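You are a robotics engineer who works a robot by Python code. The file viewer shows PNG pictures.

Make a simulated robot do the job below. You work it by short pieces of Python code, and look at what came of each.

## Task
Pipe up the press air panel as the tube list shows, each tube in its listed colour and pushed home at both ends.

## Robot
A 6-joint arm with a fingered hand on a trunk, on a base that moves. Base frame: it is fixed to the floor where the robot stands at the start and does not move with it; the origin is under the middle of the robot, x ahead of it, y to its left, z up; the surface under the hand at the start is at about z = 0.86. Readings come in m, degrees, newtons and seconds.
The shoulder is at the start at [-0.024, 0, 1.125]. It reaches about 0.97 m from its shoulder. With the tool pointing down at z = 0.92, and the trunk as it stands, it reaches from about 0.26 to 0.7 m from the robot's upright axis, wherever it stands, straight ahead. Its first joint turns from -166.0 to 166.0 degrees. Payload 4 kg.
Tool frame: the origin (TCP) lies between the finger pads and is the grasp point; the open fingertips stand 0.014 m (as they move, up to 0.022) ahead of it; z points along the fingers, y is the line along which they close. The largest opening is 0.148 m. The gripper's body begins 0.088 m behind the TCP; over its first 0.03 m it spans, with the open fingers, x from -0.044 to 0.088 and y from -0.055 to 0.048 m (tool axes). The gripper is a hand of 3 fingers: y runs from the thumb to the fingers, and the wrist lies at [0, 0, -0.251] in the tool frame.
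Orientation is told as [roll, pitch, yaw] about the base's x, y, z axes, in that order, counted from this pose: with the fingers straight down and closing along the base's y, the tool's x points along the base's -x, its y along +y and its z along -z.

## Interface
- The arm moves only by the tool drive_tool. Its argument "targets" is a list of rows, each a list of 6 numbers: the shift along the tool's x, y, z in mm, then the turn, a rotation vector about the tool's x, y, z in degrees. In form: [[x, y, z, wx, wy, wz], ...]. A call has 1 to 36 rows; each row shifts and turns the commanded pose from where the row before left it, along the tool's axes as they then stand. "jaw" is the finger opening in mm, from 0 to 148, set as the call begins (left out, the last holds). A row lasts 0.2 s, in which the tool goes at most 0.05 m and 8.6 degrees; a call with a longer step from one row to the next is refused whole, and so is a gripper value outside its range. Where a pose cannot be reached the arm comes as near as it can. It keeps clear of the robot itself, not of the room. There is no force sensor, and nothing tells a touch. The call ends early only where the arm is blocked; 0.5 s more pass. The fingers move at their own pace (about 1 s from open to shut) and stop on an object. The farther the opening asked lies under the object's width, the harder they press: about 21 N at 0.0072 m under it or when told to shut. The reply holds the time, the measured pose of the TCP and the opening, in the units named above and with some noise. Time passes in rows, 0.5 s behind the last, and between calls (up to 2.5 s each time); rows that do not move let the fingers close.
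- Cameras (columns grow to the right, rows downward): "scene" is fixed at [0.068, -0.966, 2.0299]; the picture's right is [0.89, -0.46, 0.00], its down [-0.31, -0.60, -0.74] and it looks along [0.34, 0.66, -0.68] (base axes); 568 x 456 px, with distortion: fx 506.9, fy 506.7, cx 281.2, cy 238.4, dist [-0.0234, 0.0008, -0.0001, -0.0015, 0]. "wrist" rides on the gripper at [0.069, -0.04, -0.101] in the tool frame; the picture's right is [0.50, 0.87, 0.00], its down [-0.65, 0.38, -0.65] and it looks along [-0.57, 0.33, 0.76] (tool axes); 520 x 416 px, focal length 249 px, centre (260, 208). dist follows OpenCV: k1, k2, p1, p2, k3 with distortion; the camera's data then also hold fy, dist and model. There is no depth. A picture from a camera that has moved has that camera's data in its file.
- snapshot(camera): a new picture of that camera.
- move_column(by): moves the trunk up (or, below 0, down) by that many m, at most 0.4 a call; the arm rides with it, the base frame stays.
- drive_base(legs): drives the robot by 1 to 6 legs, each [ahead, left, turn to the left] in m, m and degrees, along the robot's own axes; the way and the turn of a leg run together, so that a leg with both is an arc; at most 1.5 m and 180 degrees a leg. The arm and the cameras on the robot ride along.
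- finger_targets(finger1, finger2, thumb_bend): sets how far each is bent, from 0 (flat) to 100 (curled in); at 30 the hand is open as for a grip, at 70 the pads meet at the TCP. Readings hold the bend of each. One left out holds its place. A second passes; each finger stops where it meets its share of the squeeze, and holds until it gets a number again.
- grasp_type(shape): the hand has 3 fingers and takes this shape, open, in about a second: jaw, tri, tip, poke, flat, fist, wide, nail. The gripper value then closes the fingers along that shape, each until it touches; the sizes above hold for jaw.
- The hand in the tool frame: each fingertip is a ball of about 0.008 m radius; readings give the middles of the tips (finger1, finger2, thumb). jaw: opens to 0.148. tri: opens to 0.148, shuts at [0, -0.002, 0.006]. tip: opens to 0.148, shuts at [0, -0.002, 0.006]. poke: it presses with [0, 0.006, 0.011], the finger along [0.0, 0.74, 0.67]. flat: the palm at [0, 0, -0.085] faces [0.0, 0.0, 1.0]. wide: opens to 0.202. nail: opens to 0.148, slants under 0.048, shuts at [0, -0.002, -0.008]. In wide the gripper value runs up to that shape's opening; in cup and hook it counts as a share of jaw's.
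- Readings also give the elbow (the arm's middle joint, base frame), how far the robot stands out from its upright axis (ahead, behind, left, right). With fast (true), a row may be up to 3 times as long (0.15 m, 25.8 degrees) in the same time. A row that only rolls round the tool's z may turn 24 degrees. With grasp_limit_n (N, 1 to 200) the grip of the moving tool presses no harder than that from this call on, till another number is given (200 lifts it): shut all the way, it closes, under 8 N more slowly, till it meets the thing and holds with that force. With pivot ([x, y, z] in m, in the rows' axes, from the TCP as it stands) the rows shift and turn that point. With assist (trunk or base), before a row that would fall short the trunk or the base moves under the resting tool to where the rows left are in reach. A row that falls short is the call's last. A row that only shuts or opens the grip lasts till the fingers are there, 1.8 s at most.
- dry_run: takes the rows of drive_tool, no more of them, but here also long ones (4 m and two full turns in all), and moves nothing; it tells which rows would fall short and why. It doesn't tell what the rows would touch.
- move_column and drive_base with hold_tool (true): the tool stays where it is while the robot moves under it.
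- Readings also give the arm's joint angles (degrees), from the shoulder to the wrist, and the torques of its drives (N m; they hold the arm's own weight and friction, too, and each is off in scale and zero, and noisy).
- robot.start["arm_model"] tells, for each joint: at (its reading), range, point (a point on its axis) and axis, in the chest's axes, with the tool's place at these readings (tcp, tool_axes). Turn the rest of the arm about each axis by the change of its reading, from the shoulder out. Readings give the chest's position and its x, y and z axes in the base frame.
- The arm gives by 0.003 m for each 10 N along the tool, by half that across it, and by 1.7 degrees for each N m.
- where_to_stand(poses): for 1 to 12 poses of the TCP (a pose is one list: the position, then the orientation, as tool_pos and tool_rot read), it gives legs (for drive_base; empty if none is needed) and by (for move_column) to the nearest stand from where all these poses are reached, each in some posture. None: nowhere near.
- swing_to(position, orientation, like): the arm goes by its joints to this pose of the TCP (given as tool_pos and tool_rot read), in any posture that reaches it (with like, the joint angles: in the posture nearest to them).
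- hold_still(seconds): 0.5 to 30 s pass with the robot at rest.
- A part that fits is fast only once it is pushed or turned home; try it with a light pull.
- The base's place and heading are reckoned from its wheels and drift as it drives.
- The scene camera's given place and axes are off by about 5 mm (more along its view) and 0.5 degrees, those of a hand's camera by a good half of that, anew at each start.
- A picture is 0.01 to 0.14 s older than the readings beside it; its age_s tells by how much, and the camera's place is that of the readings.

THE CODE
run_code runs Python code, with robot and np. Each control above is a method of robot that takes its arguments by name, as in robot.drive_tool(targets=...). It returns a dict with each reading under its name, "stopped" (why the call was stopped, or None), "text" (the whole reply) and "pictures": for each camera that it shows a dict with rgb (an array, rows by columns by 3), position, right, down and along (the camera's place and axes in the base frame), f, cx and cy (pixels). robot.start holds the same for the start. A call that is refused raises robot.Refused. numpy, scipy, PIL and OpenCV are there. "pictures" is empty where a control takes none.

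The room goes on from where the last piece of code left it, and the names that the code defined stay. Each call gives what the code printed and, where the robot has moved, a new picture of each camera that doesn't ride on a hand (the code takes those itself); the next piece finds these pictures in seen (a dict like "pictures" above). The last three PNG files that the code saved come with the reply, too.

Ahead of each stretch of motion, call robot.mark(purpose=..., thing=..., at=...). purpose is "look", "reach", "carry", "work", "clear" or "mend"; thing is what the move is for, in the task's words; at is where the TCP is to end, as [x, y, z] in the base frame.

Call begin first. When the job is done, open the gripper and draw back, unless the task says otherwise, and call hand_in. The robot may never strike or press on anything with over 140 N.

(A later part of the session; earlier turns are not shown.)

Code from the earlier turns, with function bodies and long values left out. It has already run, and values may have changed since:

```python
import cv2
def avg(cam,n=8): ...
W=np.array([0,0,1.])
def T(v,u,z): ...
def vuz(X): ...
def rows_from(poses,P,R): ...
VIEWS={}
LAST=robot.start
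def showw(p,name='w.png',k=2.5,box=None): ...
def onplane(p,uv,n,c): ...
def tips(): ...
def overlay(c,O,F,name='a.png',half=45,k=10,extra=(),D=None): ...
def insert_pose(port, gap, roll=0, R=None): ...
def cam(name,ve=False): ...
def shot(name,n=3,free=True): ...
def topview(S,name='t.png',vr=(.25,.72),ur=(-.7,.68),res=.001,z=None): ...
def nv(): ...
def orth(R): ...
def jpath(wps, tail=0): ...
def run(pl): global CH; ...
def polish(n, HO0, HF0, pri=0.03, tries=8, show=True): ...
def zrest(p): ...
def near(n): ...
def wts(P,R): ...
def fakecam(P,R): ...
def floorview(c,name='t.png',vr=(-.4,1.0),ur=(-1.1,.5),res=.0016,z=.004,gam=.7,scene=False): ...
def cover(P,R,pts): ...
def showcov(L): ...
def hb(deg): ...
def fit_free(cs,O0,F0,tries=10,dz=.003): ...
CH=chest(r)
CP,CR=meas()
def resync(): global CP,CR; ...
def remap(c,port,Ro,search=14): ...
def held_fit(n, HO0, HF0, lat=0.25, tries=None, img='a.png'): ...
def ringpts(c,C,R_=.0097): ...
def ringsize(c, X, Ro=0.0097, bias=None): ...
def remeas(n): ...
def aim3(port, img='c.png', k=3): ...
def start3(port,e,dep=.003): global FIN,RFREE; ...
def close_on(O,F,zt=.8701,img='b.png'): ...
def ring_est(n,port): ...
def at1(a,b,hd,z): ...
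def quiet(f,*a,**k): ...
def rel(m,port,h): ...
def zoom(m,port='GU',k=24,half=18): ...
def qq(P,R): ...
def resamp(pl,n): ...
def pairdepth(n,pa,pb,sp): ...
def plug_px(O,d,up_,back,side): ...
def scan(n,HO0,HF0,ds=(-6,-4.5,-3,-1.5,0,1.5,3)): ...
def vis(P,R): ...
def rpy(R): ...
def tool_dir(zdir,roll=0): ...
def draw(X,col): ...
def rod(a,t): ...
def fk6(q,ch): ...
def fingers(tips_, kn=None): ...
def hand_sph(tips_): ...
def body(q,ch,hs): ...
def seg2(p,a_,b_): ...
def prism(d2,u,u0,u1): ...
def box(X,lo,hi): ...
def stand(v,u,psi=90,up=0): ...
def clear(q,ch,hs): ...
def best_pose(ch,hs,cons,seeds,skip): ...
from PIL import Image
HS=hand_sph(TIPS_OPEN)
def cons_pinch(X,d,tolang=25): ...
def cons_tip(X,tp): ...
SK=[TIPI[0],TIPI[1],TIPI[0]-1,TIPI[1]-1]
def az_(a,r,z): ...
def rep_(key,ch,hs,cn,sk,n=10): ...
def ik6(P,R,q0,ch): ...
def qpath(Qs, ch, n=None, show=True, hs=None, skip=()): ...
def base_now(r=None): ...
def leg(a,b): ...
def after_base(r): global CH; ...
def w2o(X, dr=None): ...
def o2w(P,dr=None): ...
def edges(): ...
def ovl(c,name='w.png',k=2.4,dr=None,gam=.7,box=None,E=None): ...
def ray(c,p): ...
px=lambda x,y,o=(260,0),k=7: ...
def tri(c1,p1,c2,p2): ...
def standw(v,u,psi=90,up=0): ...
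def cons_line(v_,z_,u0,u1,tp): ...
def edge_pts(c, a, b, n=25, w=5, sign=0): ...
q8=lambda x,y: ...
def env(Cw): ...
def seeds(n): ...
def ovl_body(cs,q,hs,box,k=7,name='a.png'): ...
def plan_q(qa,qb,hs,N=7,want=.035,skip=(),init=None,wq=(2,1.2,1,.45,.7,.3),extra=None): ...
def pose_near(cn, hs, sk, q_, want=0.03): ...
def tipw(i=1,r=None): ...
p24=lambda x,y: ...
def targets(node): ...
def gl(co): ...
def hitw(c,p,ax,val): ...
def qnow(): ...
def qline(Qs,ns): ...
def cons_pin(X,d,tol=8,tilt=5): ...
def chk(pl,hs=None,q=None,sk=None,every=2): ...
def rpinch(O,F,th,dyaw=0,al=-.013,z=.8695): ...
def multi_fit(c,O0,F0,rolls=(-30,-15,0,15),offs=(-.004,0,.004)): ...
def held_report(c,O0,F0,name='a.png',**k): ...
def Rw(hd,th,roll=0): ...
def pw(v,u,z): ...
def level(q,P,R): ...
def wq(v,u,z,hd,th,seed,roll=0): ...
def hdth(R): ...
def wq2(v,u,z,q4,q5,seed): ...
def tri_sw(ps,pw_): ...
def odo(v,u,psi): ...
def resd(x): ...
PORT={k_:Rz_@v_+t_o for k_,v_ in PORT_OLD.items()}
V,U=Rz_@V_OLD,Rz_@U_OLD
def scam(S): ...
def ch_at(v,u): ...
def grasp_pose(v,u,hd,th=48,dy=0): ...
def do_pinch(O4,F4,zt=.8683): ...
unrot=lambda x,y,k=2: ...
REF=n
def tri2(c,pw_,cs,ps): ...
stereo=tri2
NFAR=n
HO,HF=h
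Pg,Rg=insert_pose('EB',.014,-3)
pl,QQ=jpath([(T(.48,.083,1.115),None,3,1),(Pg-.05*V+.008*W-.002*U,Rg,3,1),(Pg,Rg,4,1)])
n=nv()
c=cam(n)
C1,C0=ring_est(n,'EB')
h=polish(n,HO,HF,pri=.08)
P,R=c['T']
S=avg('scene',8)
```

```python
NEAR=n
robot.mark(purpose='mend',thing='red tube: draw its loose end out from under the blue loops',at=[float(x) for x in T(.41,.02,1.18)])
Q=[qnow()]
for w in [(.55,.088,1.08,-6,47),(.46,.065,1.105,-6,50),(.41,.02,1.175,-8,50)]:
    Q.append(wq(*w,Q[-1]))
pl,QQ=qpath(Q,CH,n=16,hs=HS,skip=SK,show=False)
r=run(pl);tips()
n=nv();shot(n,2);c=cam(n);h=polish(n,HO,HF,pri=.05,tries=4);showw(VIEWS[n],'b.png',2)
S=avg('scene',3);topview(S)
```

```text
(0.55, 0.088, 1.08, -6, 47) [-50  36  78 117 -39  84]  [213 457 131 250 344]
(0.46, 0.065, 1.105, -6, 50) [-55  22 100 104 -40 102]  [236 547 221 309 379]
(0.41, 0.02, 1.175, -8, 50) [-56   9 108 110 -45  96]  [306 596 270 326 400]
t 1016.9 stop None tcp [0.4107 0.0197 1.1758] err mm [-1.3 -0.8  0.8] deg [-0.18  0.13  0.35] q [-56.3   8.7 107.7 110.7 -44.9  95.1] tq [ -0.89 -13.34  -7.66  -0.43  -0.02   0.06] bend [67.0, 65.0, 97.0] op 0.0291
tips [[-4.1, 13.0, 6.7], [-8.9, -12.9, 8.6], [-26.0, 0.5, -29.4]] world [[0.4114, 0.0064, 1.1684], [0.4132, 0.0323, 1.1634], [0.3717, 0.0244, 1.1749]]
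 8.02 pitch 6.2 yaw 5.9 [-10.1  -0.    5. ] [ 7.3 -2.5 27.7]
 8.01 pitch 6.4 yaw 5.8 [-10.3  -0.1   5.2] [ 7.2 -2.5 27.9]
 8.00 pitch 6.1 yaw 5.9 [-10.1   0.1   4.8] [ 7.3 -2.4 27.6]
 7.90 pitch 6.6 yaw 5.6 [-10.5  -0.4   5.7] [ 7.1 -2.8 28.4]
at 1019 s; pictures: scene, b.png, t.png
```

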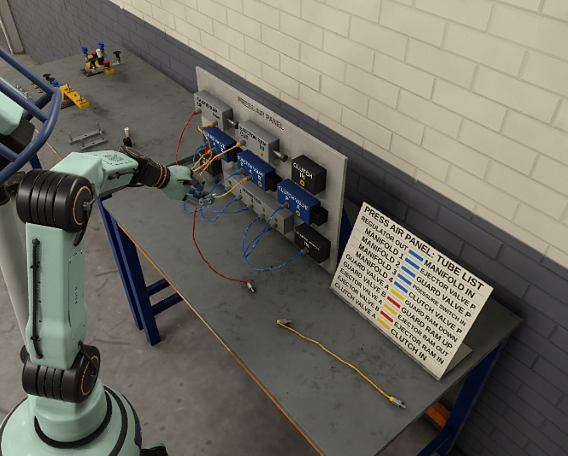

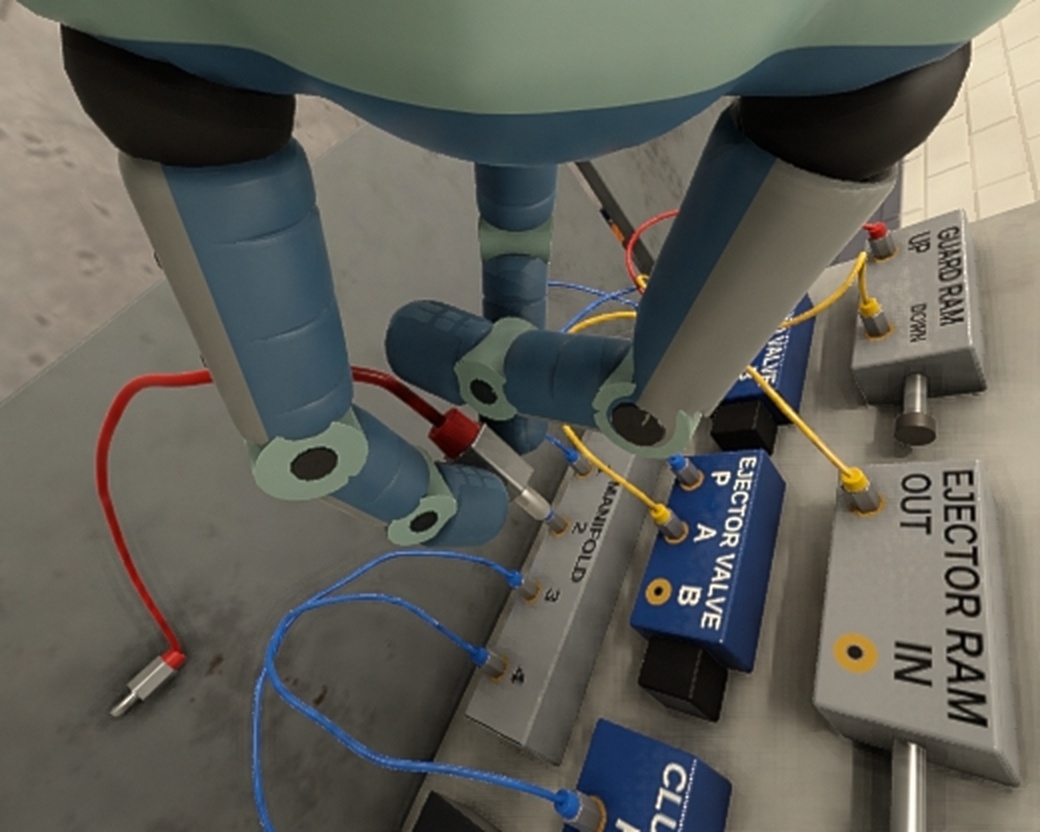

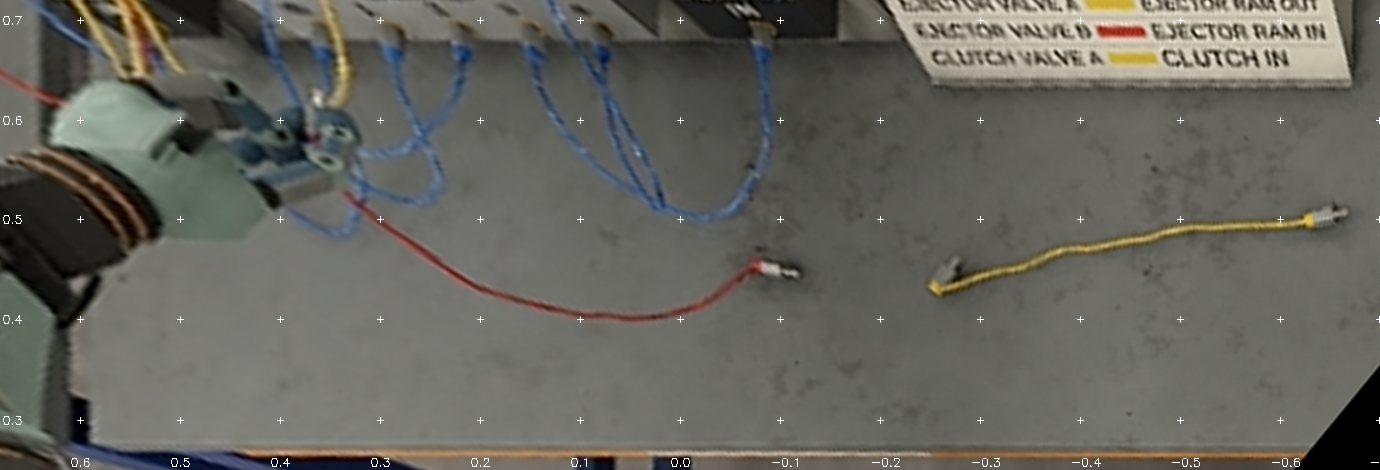

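```python
Q=[qnow()]
for w in [(.405,-.035,1.24,-10,50),(.405,-.06,1.279,-12,50)]:
    Q.append(wq(*w,Q[-1]))
pl,QQ=qpath(Q,CH,n=9,hs=HS,skip=SK,show=False)
r=run(pl);tips()
n=nv();shot(n,1);c=cam(n);showw(VIEWS[n],'b.png',2)
S=avg('scene',2);Image.fromarray(np.clip(S['rgb'],0,255).astype(np.uint8)[165:325,170:330]).resize((960,960),Image.BICUBIC).save('a.png')
```

```text
(0.405, -0.035, 1.24, -10, 50) [-52   0 107 119 -47  83]  [371 600 274 310 394]
(0.405, -0.06, 1.279, -12, 50) [-51  -2 103 123 -50  76]  [396 599 273 309 396]
t 1020.8 stop None tcp [ 0.4064 -0.0607  1.2807] err mm [-0.5 -1.2  1.7] deg [ 0.1  -0.02  0.05] q [-50.7  -2.7 103.1 123.8 -50.7  75.7] tq [-1.36 -9.91 -8.15 -0.68  0.21  0.1 ] bend [67.0, 65.0, 95.0] op 0.0292
tips [[-4.1, 13.0, 6.7], [-8.9, -12.9, 8.6], [-26.0, 0.5, -29.4]] world [[0.4062, -0.0739, 1.2732], [0.41, -0.0483, 1.2684], [0.3679, -0.0531, 1.2797]]
at 1022 s; pictures: scene, b.png, a.png
```

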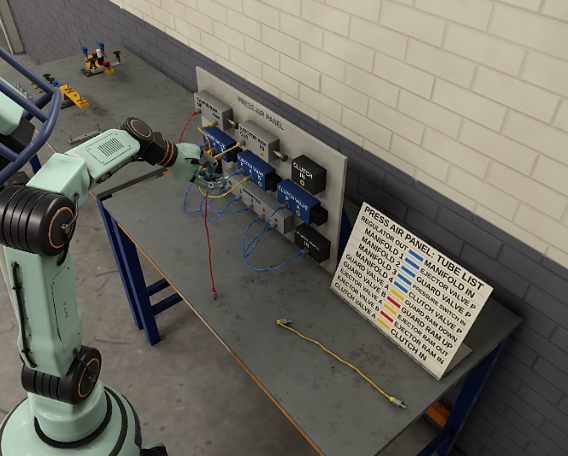

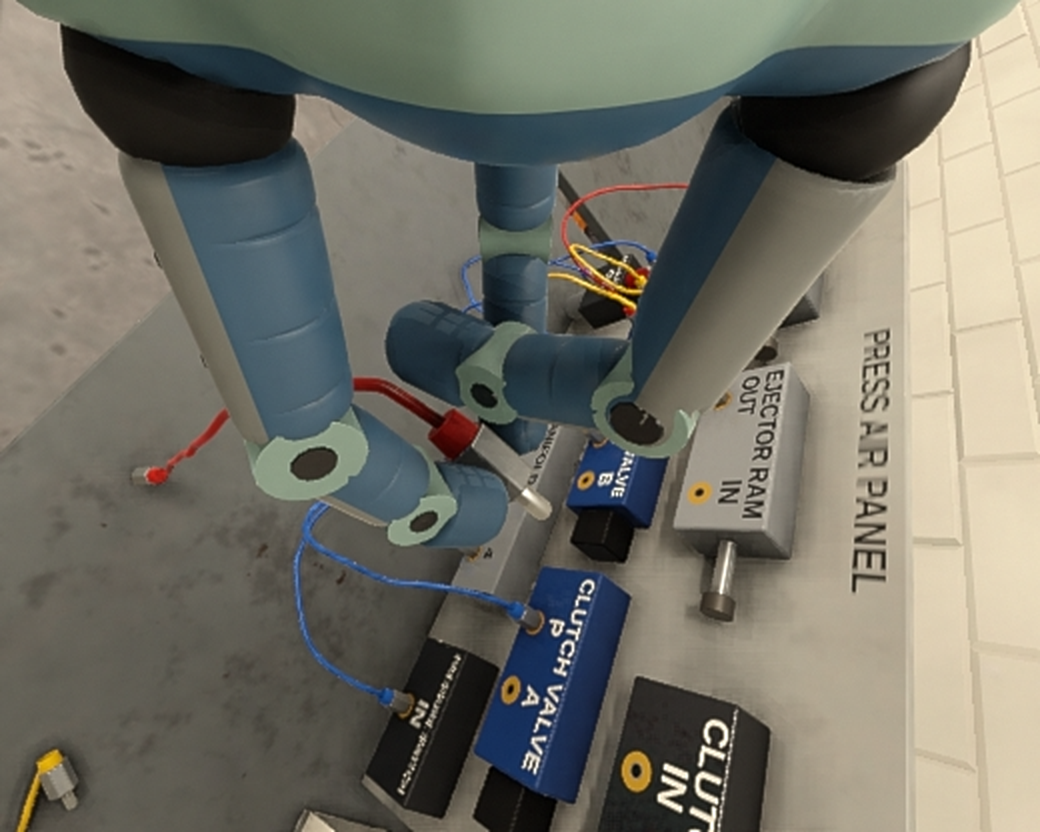

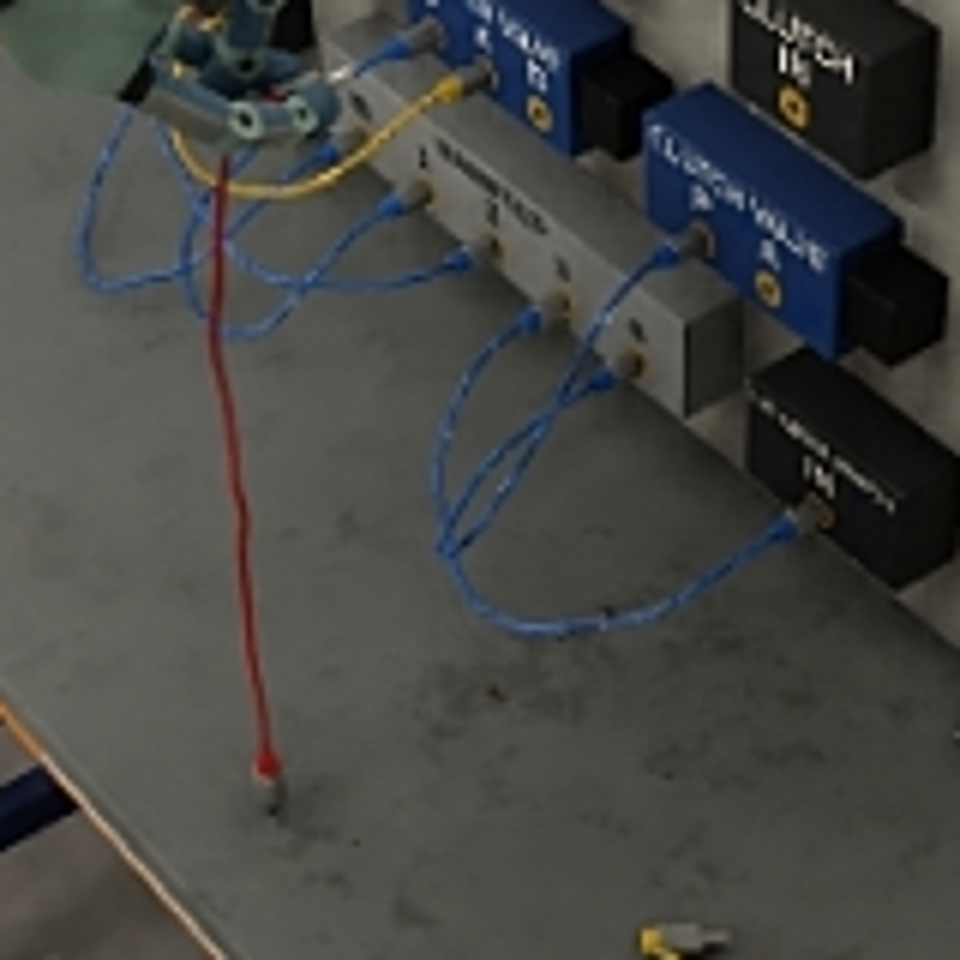

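```python
ims=[]
for i in range(3):
    n=nv();shot(n,1);S=avg('scene',1);c=cam(n)
    a=np.clip(S['rgb'],0,255).astype(np.uint8)[275:315,195:235];b=np.clip(cam(n)['rgb'],0,255).astype(np.uint8)[::-1,::-1][220:260,55:95]
    ims.append(np.vstack([cv2.resize(a,(400,400),interpolation=cv2.INTER_CUBIC),cv2.resize(b,(400,400),interpolation=cv2.INTER_CUBIC)]))
Image.fromarray(np.hstack(ims)).save('a.png')
cs=scam(S);stereo(c,(157,475),cs,(214,292.2))
print(np.round(vuz(onplane(cs,np.array([215.3,300.3]),W,.861)),3),np.round(vuz(onplane(c,np.array([519-66.,415-237.]),W,.865)),3))
```

```text
miss 25.3 [ 0.37  -0.067  0.879]
[ 0.339 -0.07   0.861] [ 0.356 -0.074  0.865]
at 1023 s; pictures: a.png
```

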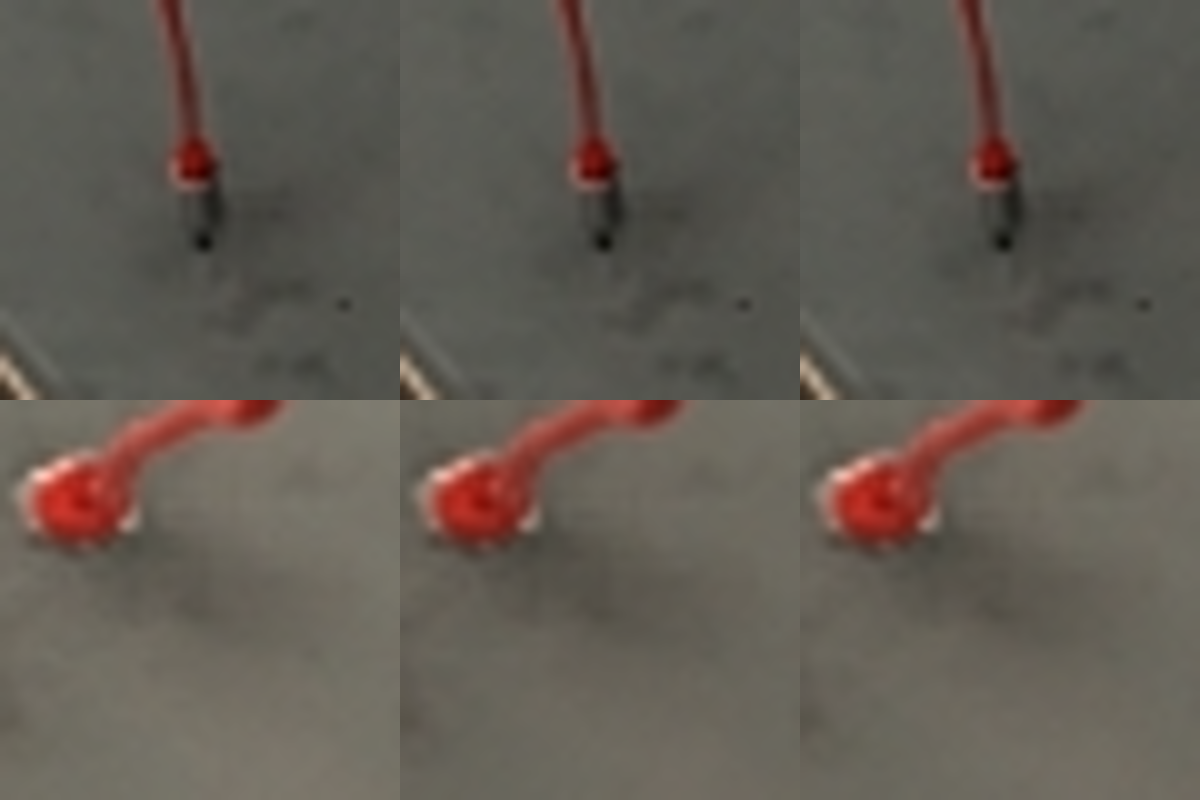

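```python
Q=[qnow()]
for w in [(.435,-.09,1.285,-14,50),(.48,-.135,1.282,-16,50)]:
    Q.append(wq(*w,Q[-1]))
pl,QQ=qpath(Q,CH,n=10,hs=HS,skip=SK,show=False)
r=run(pl);tips()
n=nv();shot(n,1);c=cam(n);showw(VIEWS[n],'b.png',2)
S=avg('scene',2);Image.fromarray(np.clip(S['rgb'],0,255).astype(np.uint8)[165:325,170:330]).resize((960,960),Image.BICUBIC).save('a.png')
```

```text
(0.435, -0.09, 1.285, -14, 50) [-45  -1 100 126 -48  72]  [398 569 243 276 360]
(0.48, -0.135, 1.282, -16, 50) [-37   3  95 129 -44  65]  [400 523 197 221 305]
t 1025.7 stop None tcp [ 0.4806 -0.1345  1.2819] err mm [-1.4  0.  -0.1] deg [0.18 0.26 0.05] q [-37.1   2.7  94.9 129.7 -44.5  65.2] tq [ -0.49 -12.48  -8.38  -0.44   0.4    0.04] bend [67.0, 65.0, 95.0] op 0.0292
tips [[-4.1, 13.0, 6.7], [-8.9, -12.9, 8.6], [-26.0, 0.5, -29.4]] world [[0.4794, -0.1477, 1.2744], [0.4849, -0.1223, 1.2696], [0.4427, -0.1242, 1.2811]]
at 1027 s; pictures: scene, b.png, a.png
```

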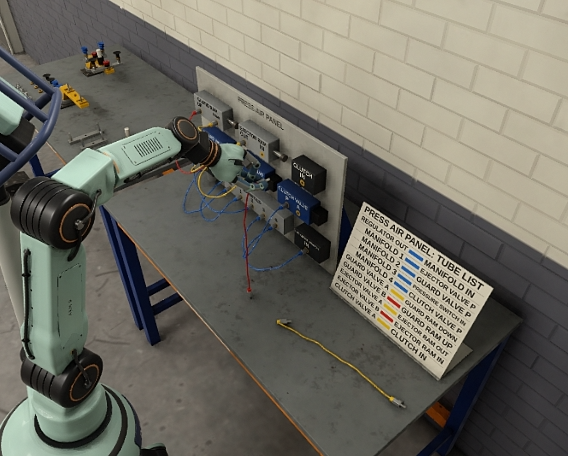

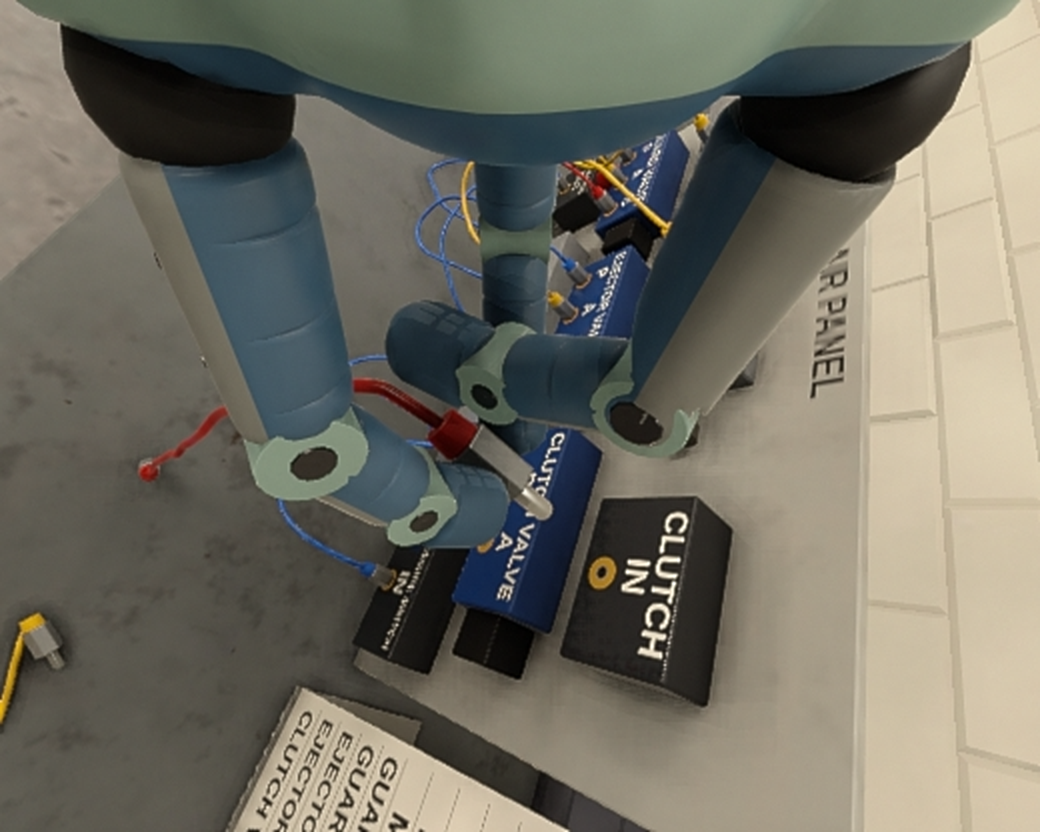

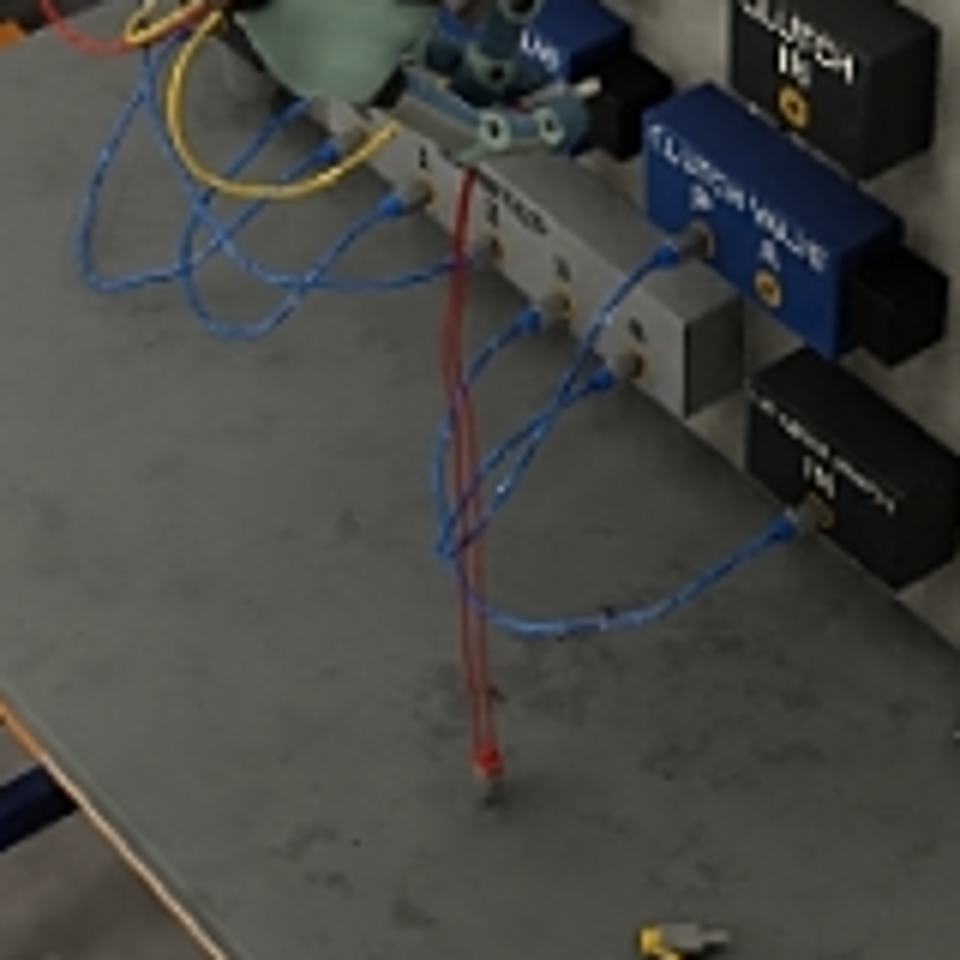

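```python
cs=scam(S);print(np.round(vuz(onplane(cs,np.array([251.2,298.8]),W,.861)),3))
Q=[qnow()]
for w in [(.474,-.128,1.274,-16,50),(.44,-.095,1.262,-14,50),(.422,-.07,1.23,-12,50),(.435,-.03,1.20,-9,49)]:
    Q.append(wq(*w,Q[-1]))
pl,QQ=qpath(Q,CH,n=14,hs=HS,skip=SK,show=False)
r=run(pl);tips()
n=nv();shot(n,1);c=cam(n);showw(VIEWS[n],'b.png',2)
S=avg('scene',3);topview(S,'t.png',vr=(.26,.62),ur=(-.3,.25),res=.0005)
```

```text
[ 0.427 -0.134  0.861]
(0.474, -0.128, 1.274, -16, 50) [-38   3  97 128 -44  68]  [400 529 203 226 310]
(0.44, -0.095, 1.262, -14, 50) [-44   0 102 124 -45  75]  [393 564 238 265 347]
(0.422, -0.07, 1.23, -12, 50) [-47   0 108 118 -44  82]  [361 582 256 285 361]
(0.435, -0.03, 1.2, -9, 49) [-49   6 106 116 -42  85]  [332 571 245 283 360]
t 1032.9 stop None tcp [ 0.4369 -0.0296  1.2004] err mm [-0.  -0.1  0.4] deg [ 0.17 -0.23  0.05] q [-49.3   5.8 105.9 116.1 -41.6  85.4] tq [ -0.68 -13.27  -7.82  -0.43   0.08   0.01] bend [67.0, 65.0, 97.0] op 0.0291
tips [[-4.1, 13.0, 6.7], [-9.3, -13.5, 7.4], [-26.0, 0.5, -29.4]] world [[0.4373, -0.0428, 1.1929], [0.4386, -0.0162, 1.1886], [0.3981, -0.024, 1.1999]]
at 1033 s; pictures: scene, b.png, t.png
```

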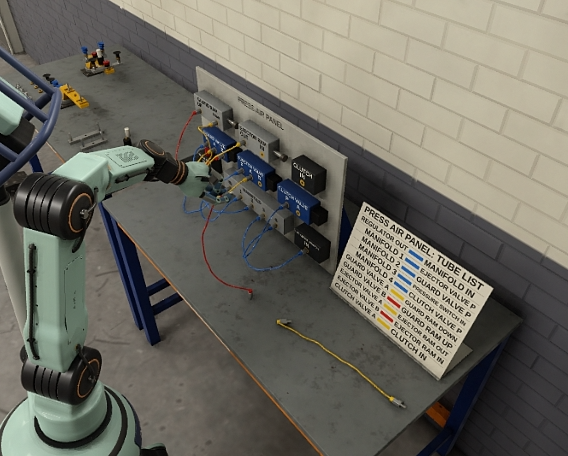

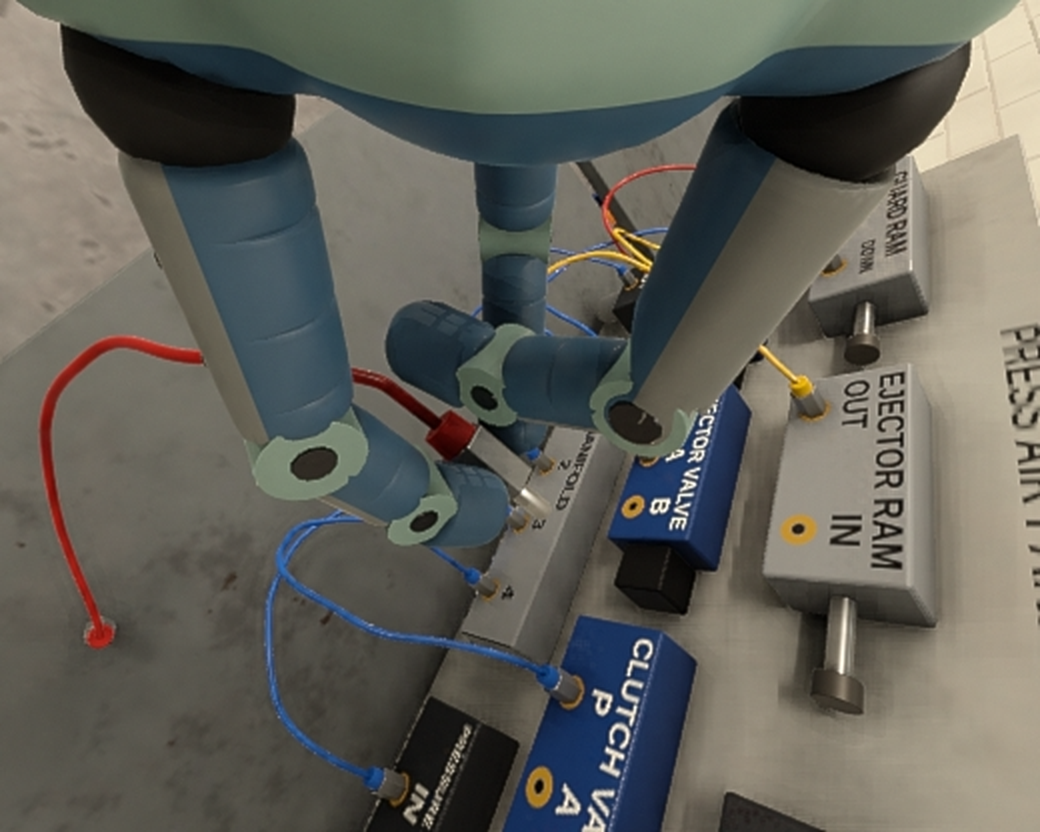

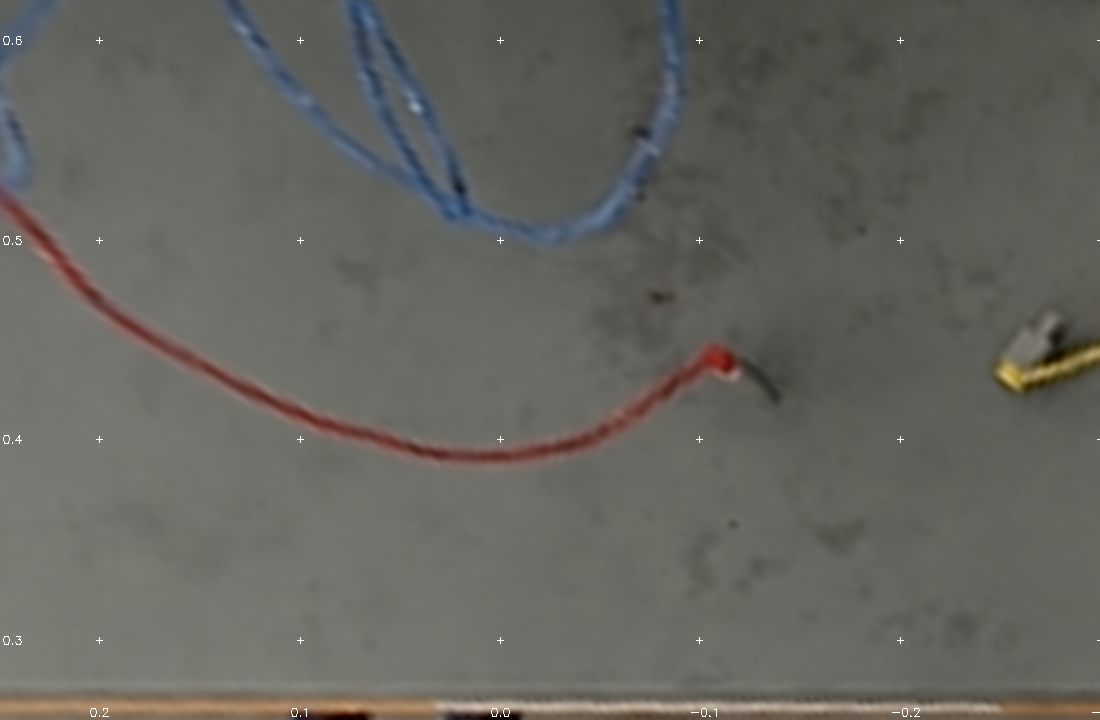

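```python
Q=[qnow()]
for w in [(.40,-.02,1.215,-8,49),(.378,-.005,1.222,-4,49)]:
    Q.append(wq(*w,Q[-1]))
pl,QQ=qpath(Q,CH,n=7,hs=HS,skip=SK,show=False)
r=run(pl);tips()
n=nv();shot(n,1);c=cam(n);showw(VIEWS[n],'b.png',2)
S=avg('scene',3);topview(S,'t.png',vr=(.26,.62),ur=(-.3,.25),res=.0005)
```

```text
(0.4, -0.02, 1.215, -8, 49) [-53   2 109 117 -45  85]  [347 606 280 319 397]
(0.378, -0.005, 1.222, -4, 49) [-56  -1 111 118 -44  84]  [354 629 303 344 424]
t 1034.8 stop None tcp [ 0.3796 -0.0061  1.2219] err mm [-0.4 -1.5 -0.1] deg [-0.11 -0.19 -0.05] q [-55.9  -0.9 111.4 117.2 -44.   84.1] tq [ -0.41 -10.09  -7.92  -0.39   0.25   0.04] bend [67.0, 65.0, 95.0] op 0.0295
tips [[-4.1, 13.0, 6.7], [-9.3, -13.5, 7.4], [-26.0, 0.5, -29.4]] world [[0.3811, -0.0192, 1.2144], [0.3801, 0.0074, 1.21], [0.3404, -0.0038, 1.2214]]
at 1035 s; pictures: scene, b.png, t.png
```

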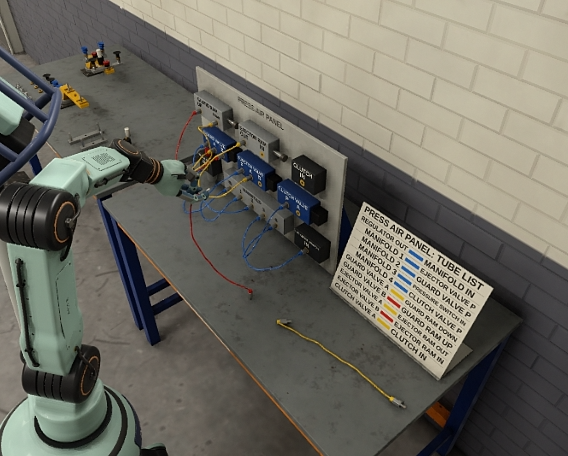

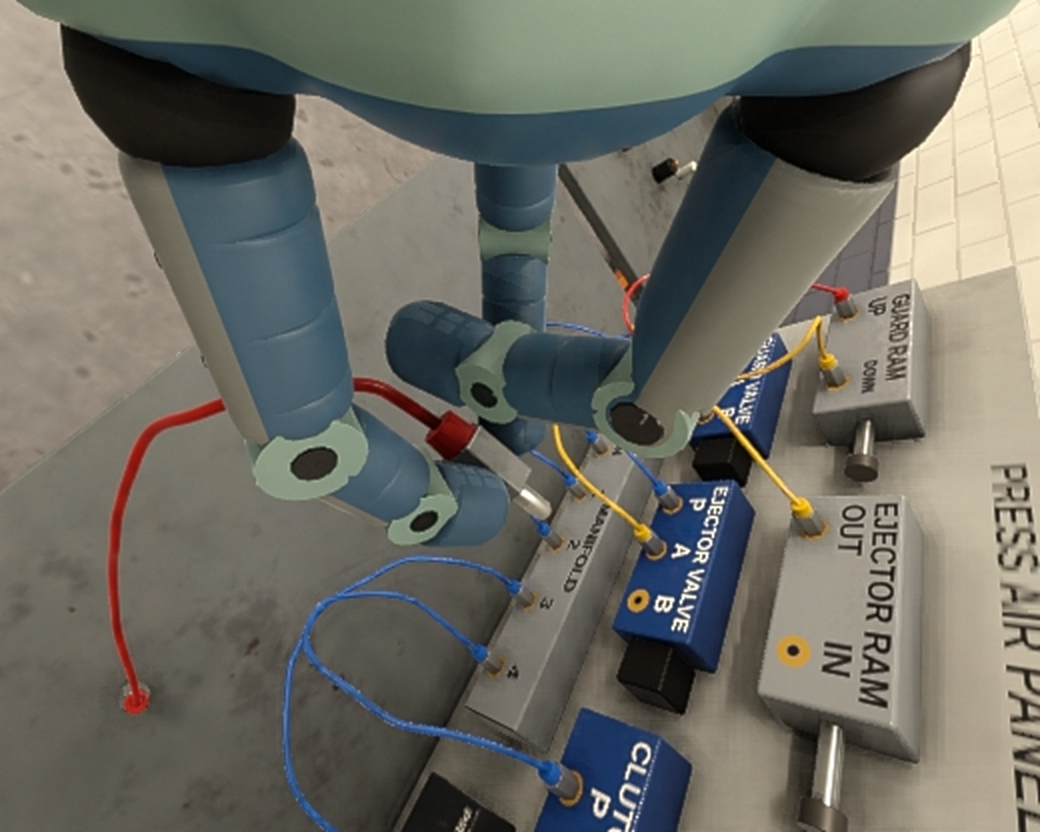

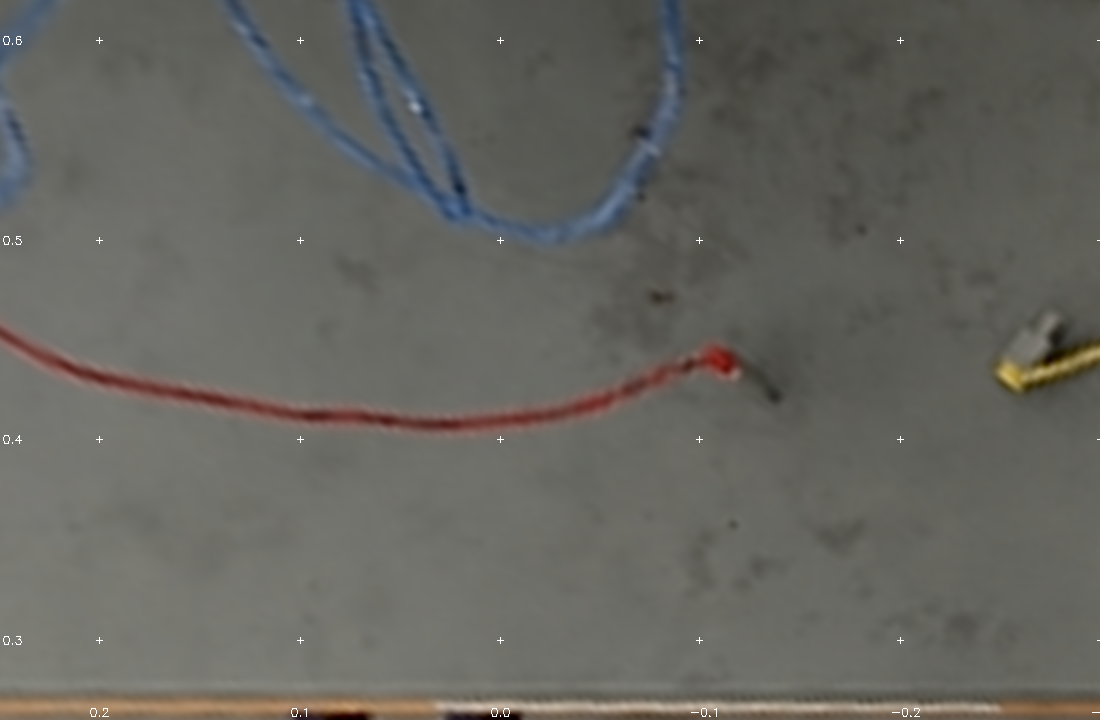

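```python
for w in [(.355,.03,1.228,8,49),(.355,.03,1.228,16,49),(.34,.02,1.23,14,49),(.33,.015,1.23,18,49)]:
    q=wq(*w,qnow());P,R=fk6(q,CH)[:2];X=P+R@(HO-.028*HF[:,0]);print('  chord %.3f'%np.linalg.norm(X-T(.421,-.137,.902)),np.round(vuz(X),3),robot.dry_run(targets=rows_from([(P,orth(R))],CP,CR))['text'][:80])
P,R=CP,CR;X=P+R@(HO-.028*HF[:,0]);print('now %.3f'%np.linalg.norm(X-T(.421,-.137,.902)))
```

```text
(0.355, 0.03, 1.228, 8, 49) [-58  -4 114 120 -37  75]  [360 651 325 375 459]
  chord 0.360 [0.342 0.026 1.212] every row is in reach
fingertips at the last pose, as now bent (base frame): [[0
(0.355, 0.03, 1.228, 16, 49) [-54  -6 116 126 -29  62]  [360 649 323 373 457]
  chord 0.358 [0.342 0.024 1.212] every row is in reach
fingertips at the last pose, as now bent (base frame): [[0
(0.34, 0.02, 1.23, 14, 49) [-56  -8 118 124 -31  66]  [362 664 338 383 464]
  chord 0.360 [0.327 0.015 1.214] every row is in reach
fingertips at the last pose, as now bent (base frame): [[0
(0.33, 0.015, 1.23, 18, 49) [-54 -11 120 128 -27  59]  [362 673 347 389 469]
  chord 0.360 [0.317 0.009 1.214] every row is in reach
fingertips at the last pose, as now bent (base frame): [[0
now 0.336
at 1035 s; pictures: scene
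```

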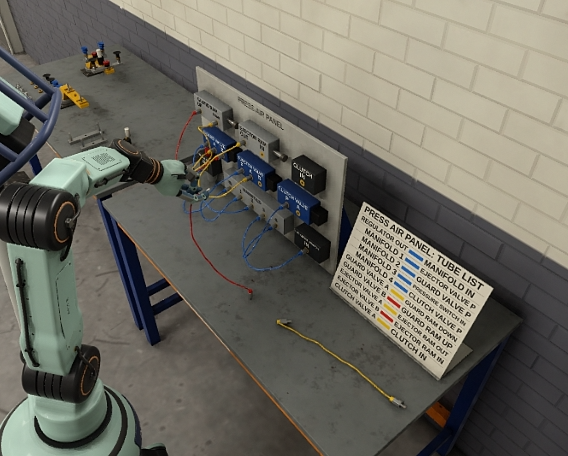

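```python
Q=[qnow()]
for w in [(.35,.035,1.232,12,49),(.348,.066,1.214,20,49)]:
    Q.append(wq(*w,Q[-1]));P,R=fk6(Q[-1],CH)[:2];X=P+R@(HO-.028*HF[:,0]);print('  chord %.3f'%np.linalg.norm(X-T(.421,-.137,.902)))
pl,QQ=qpath(Q,CH,n=8,hs=HS,skip=SK,show=False)
r=run(pl);tips()
n=nv();shot(n,1);c=cam(n);showw(VIEWS[n],'b.png',2)
S=avg('scene',3);topview(S,'t.png',vr=(.26,.62),ur=(-.3,.25),res=.0005)
```

```text
(0.35, 0.035, 1.232, 12, 49) [-57  -5 114 123 -34  69]  [364 655 329 381 466]
  chord 0.366
(0.348, 0.066, 1.214, 20, 49) [-57  -3 115 123 -27  65]  [346 654 328 394 475]
  chord 0.365
t 1037.2 stop None tcp [0.3505 0.0658 1.2148] err mm [ 0.6 -0.7  0.8] deg [0.09 0.03 0.05] q [-57.2  -3.2 115.3 123.7 -26.7  64.4] tq [-0.43 -9.77 -8.26 -0.2   0.54  0.06] bend [67.0, 65.0, 97.0] op 0.029
tips [[-4.1, 13.0, 6.7], [-9.3, -13.5, 7.4], [-26.0, 0.5, -29.4]] world [[0.3572, 0.0544, 1.2073], [0.3454, 0.0783, 1.2029], [0.3138, 0.0519, 1.2145]]
at 1038 s; pictures: scene, b.png, t.png
```

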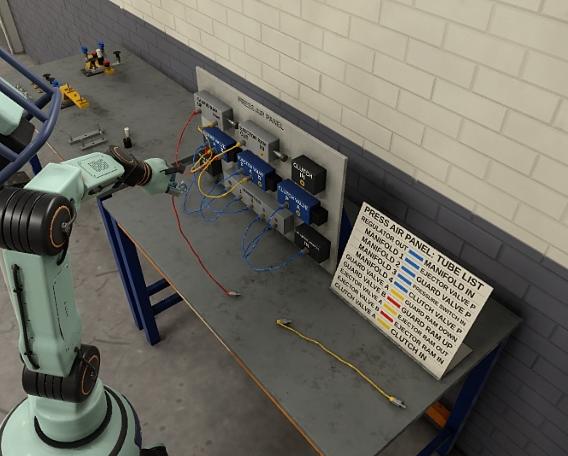

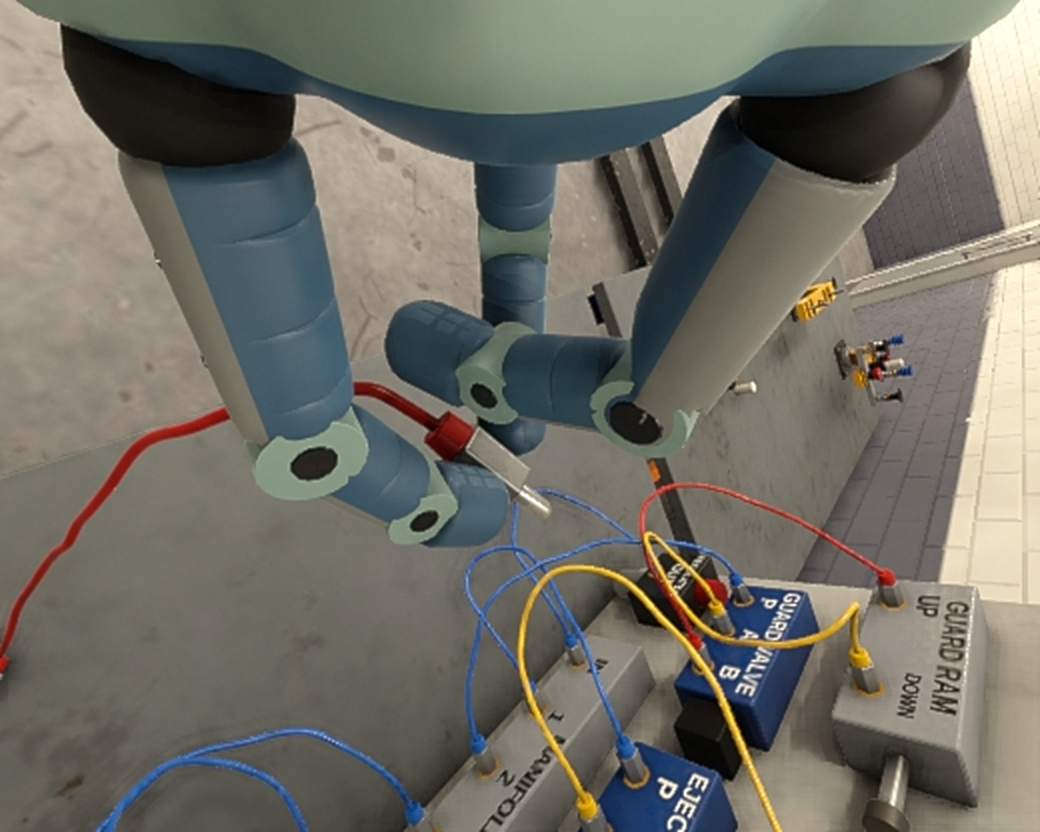

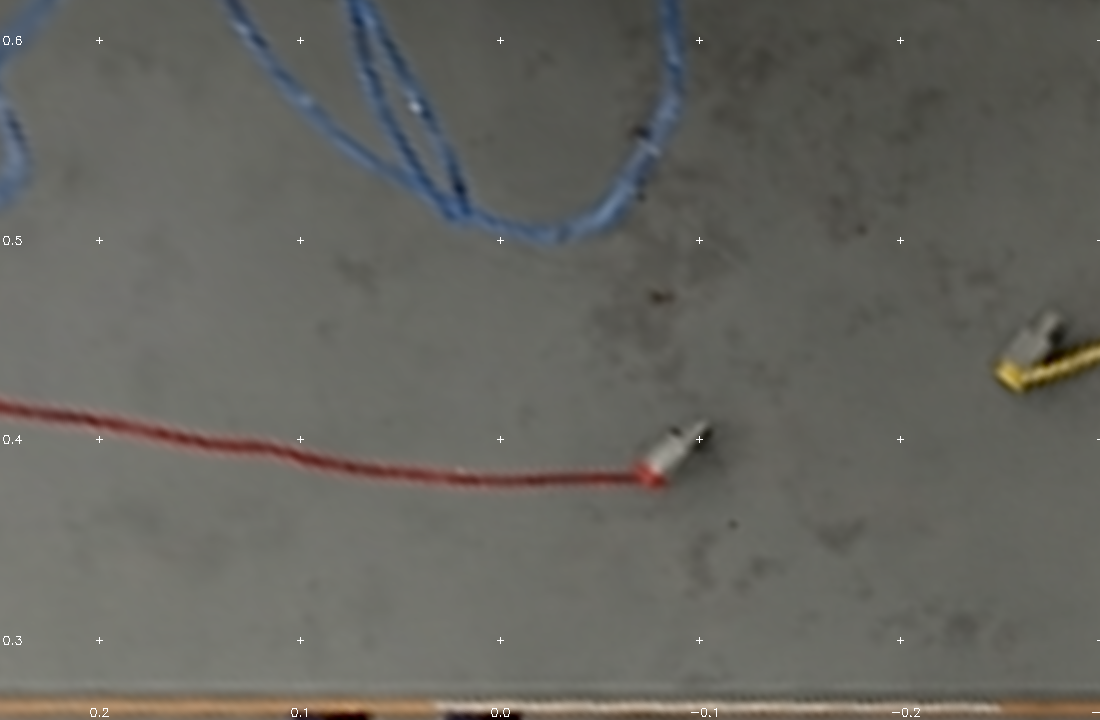

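```python
sh=np.mean(LAST['fingertips'][:2],0)-np.mean(VIEWS[REF]['r']['fingertips'][:2],0)
n=nv();shot(n,6);h=polish(n,HO,HF,pri=.05);HO,HF=h;REF=n
PORT['EB']=T(.6395,.0903,1.0607)
Pg,Rg=insert_pose('EB',.012,-3);print(np.round(vuz(Pg),4),hdth(Rg),qq(Pg,Rg))
robot.mark(purpose='carry',thing='red tube to EJECTOR VALVE B',at=[float(x) for x in Pg])
pl,QQ=jpath([(T(.405,.072,1.18),None,3,1),(T(.48,.082,1.142),None,3,1),(Pg-.045*V+.016*W-.002*U,Rg,3.5,1),(Pg,Rg,4,1)]);print(np.round(QQ[::3]))
r=run(pl)
n=nv();shot(n,8,free=False);c=cam(n);tips()
C1,C0=ring_est(n,'EB')
h=polish(n,HO,HF,pri=.08);P,R=c['T'];overlay(c,P+R@h[0],R@h[1],'a.png',extra=[C1])
showw(VIEWS[n],'b.png',2);S=avg('scene',3);topview(S)
```

```text
7.49 pitch 9.7 yaw 7.3 [-10.4   0.5   6.7] [ 7.3 -3.  27.7]
 7.45 pitch 9.7 yaw 7.4 [-10.3   0.6   6.6] [ 7.4 -2.9 27.6]
 7.27 pitch 7.2 yaw 9.0 [-10.9   0.2   7.3] [ 6.3 -4.1 29. ]
 7.24 pitch 7.2 yaw 9.0 [-11.    0.2   7.4] [ 6.3 -4.1 29.2]
[0.6038 0.0914 1.0771] (-8, 41, 4) [[-47, 48, 53, -44, 51, -120], [-47, 48, 53, 136, -51, 60]]
rows 17 q min [-57.  -1.  53. 124. -51.  60.] max [-47.  48. 114. 136. -28.  67.] end [-47.  48.  53. 136. -51.  60.] pitch [42. 45. 47. 49. 49. 49.]
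[[-57.  -1. 114. 124. -28.  65.]
 [-55.   6. 107. 125. -32.  65.]
 [-53.  19.  93. 128. -39.  66.]
 [-51.  33.  75. 131. -46.  67.]
 [-49.  42.  61. 133. -50.  65.]
 [-48.  47.  54. 135. -51.  61.]]
t 1041.6 stop None tcp [0.6036 0.0938 1.0798] err mm [-0.2  2.4  2.7] deg [ 0.28 -0.12 -0.02] q [-47.5  47.3  52.9 135.9 -51.   60.4] tq [ -2.34 -25.74  -7.64  -0.54   0.46   0.13] bend [67.0, 65.0, 96.0] op 0.029
tips [[-4.1, 13.0, 6.7], [-9.3, -13.5, 7.4], [-26.0, 0.5, -29.4]] world [[0.6031, 0.0803, 1.0728], [0.6032, 0.1068, 1.0674], [0.565, 0.0987, 1.085]]
los [ 0.53  0.32 -0.78] plane [-0.  -1.9  4.1] size [ 3.2  0.  -0.6] free blur 0.36 [ 5.1  1.2 -3.3] 120
 7.01 pitch 10.6 yaw 7.0 [-10.3   0.5   7.1] [ 7.4 -2.8 27.8]
 7.01 pitch 10.5 yaw 7.0 [-10.3   0.6   7.1] [ 7.4 -2.8 27.7]
 7.01 pitch 10.6 yaw 7.0 [-10.4   0.5   7.2] [ 7.3 -2.8 27.9]
 7.01 pitch 10.5 yaw 7.0 [-10.3   0.6   7. ] [ 7.4 -2.8 27.7]
at 1043 s; pictures: scene, a.png, b.png, t.png
```

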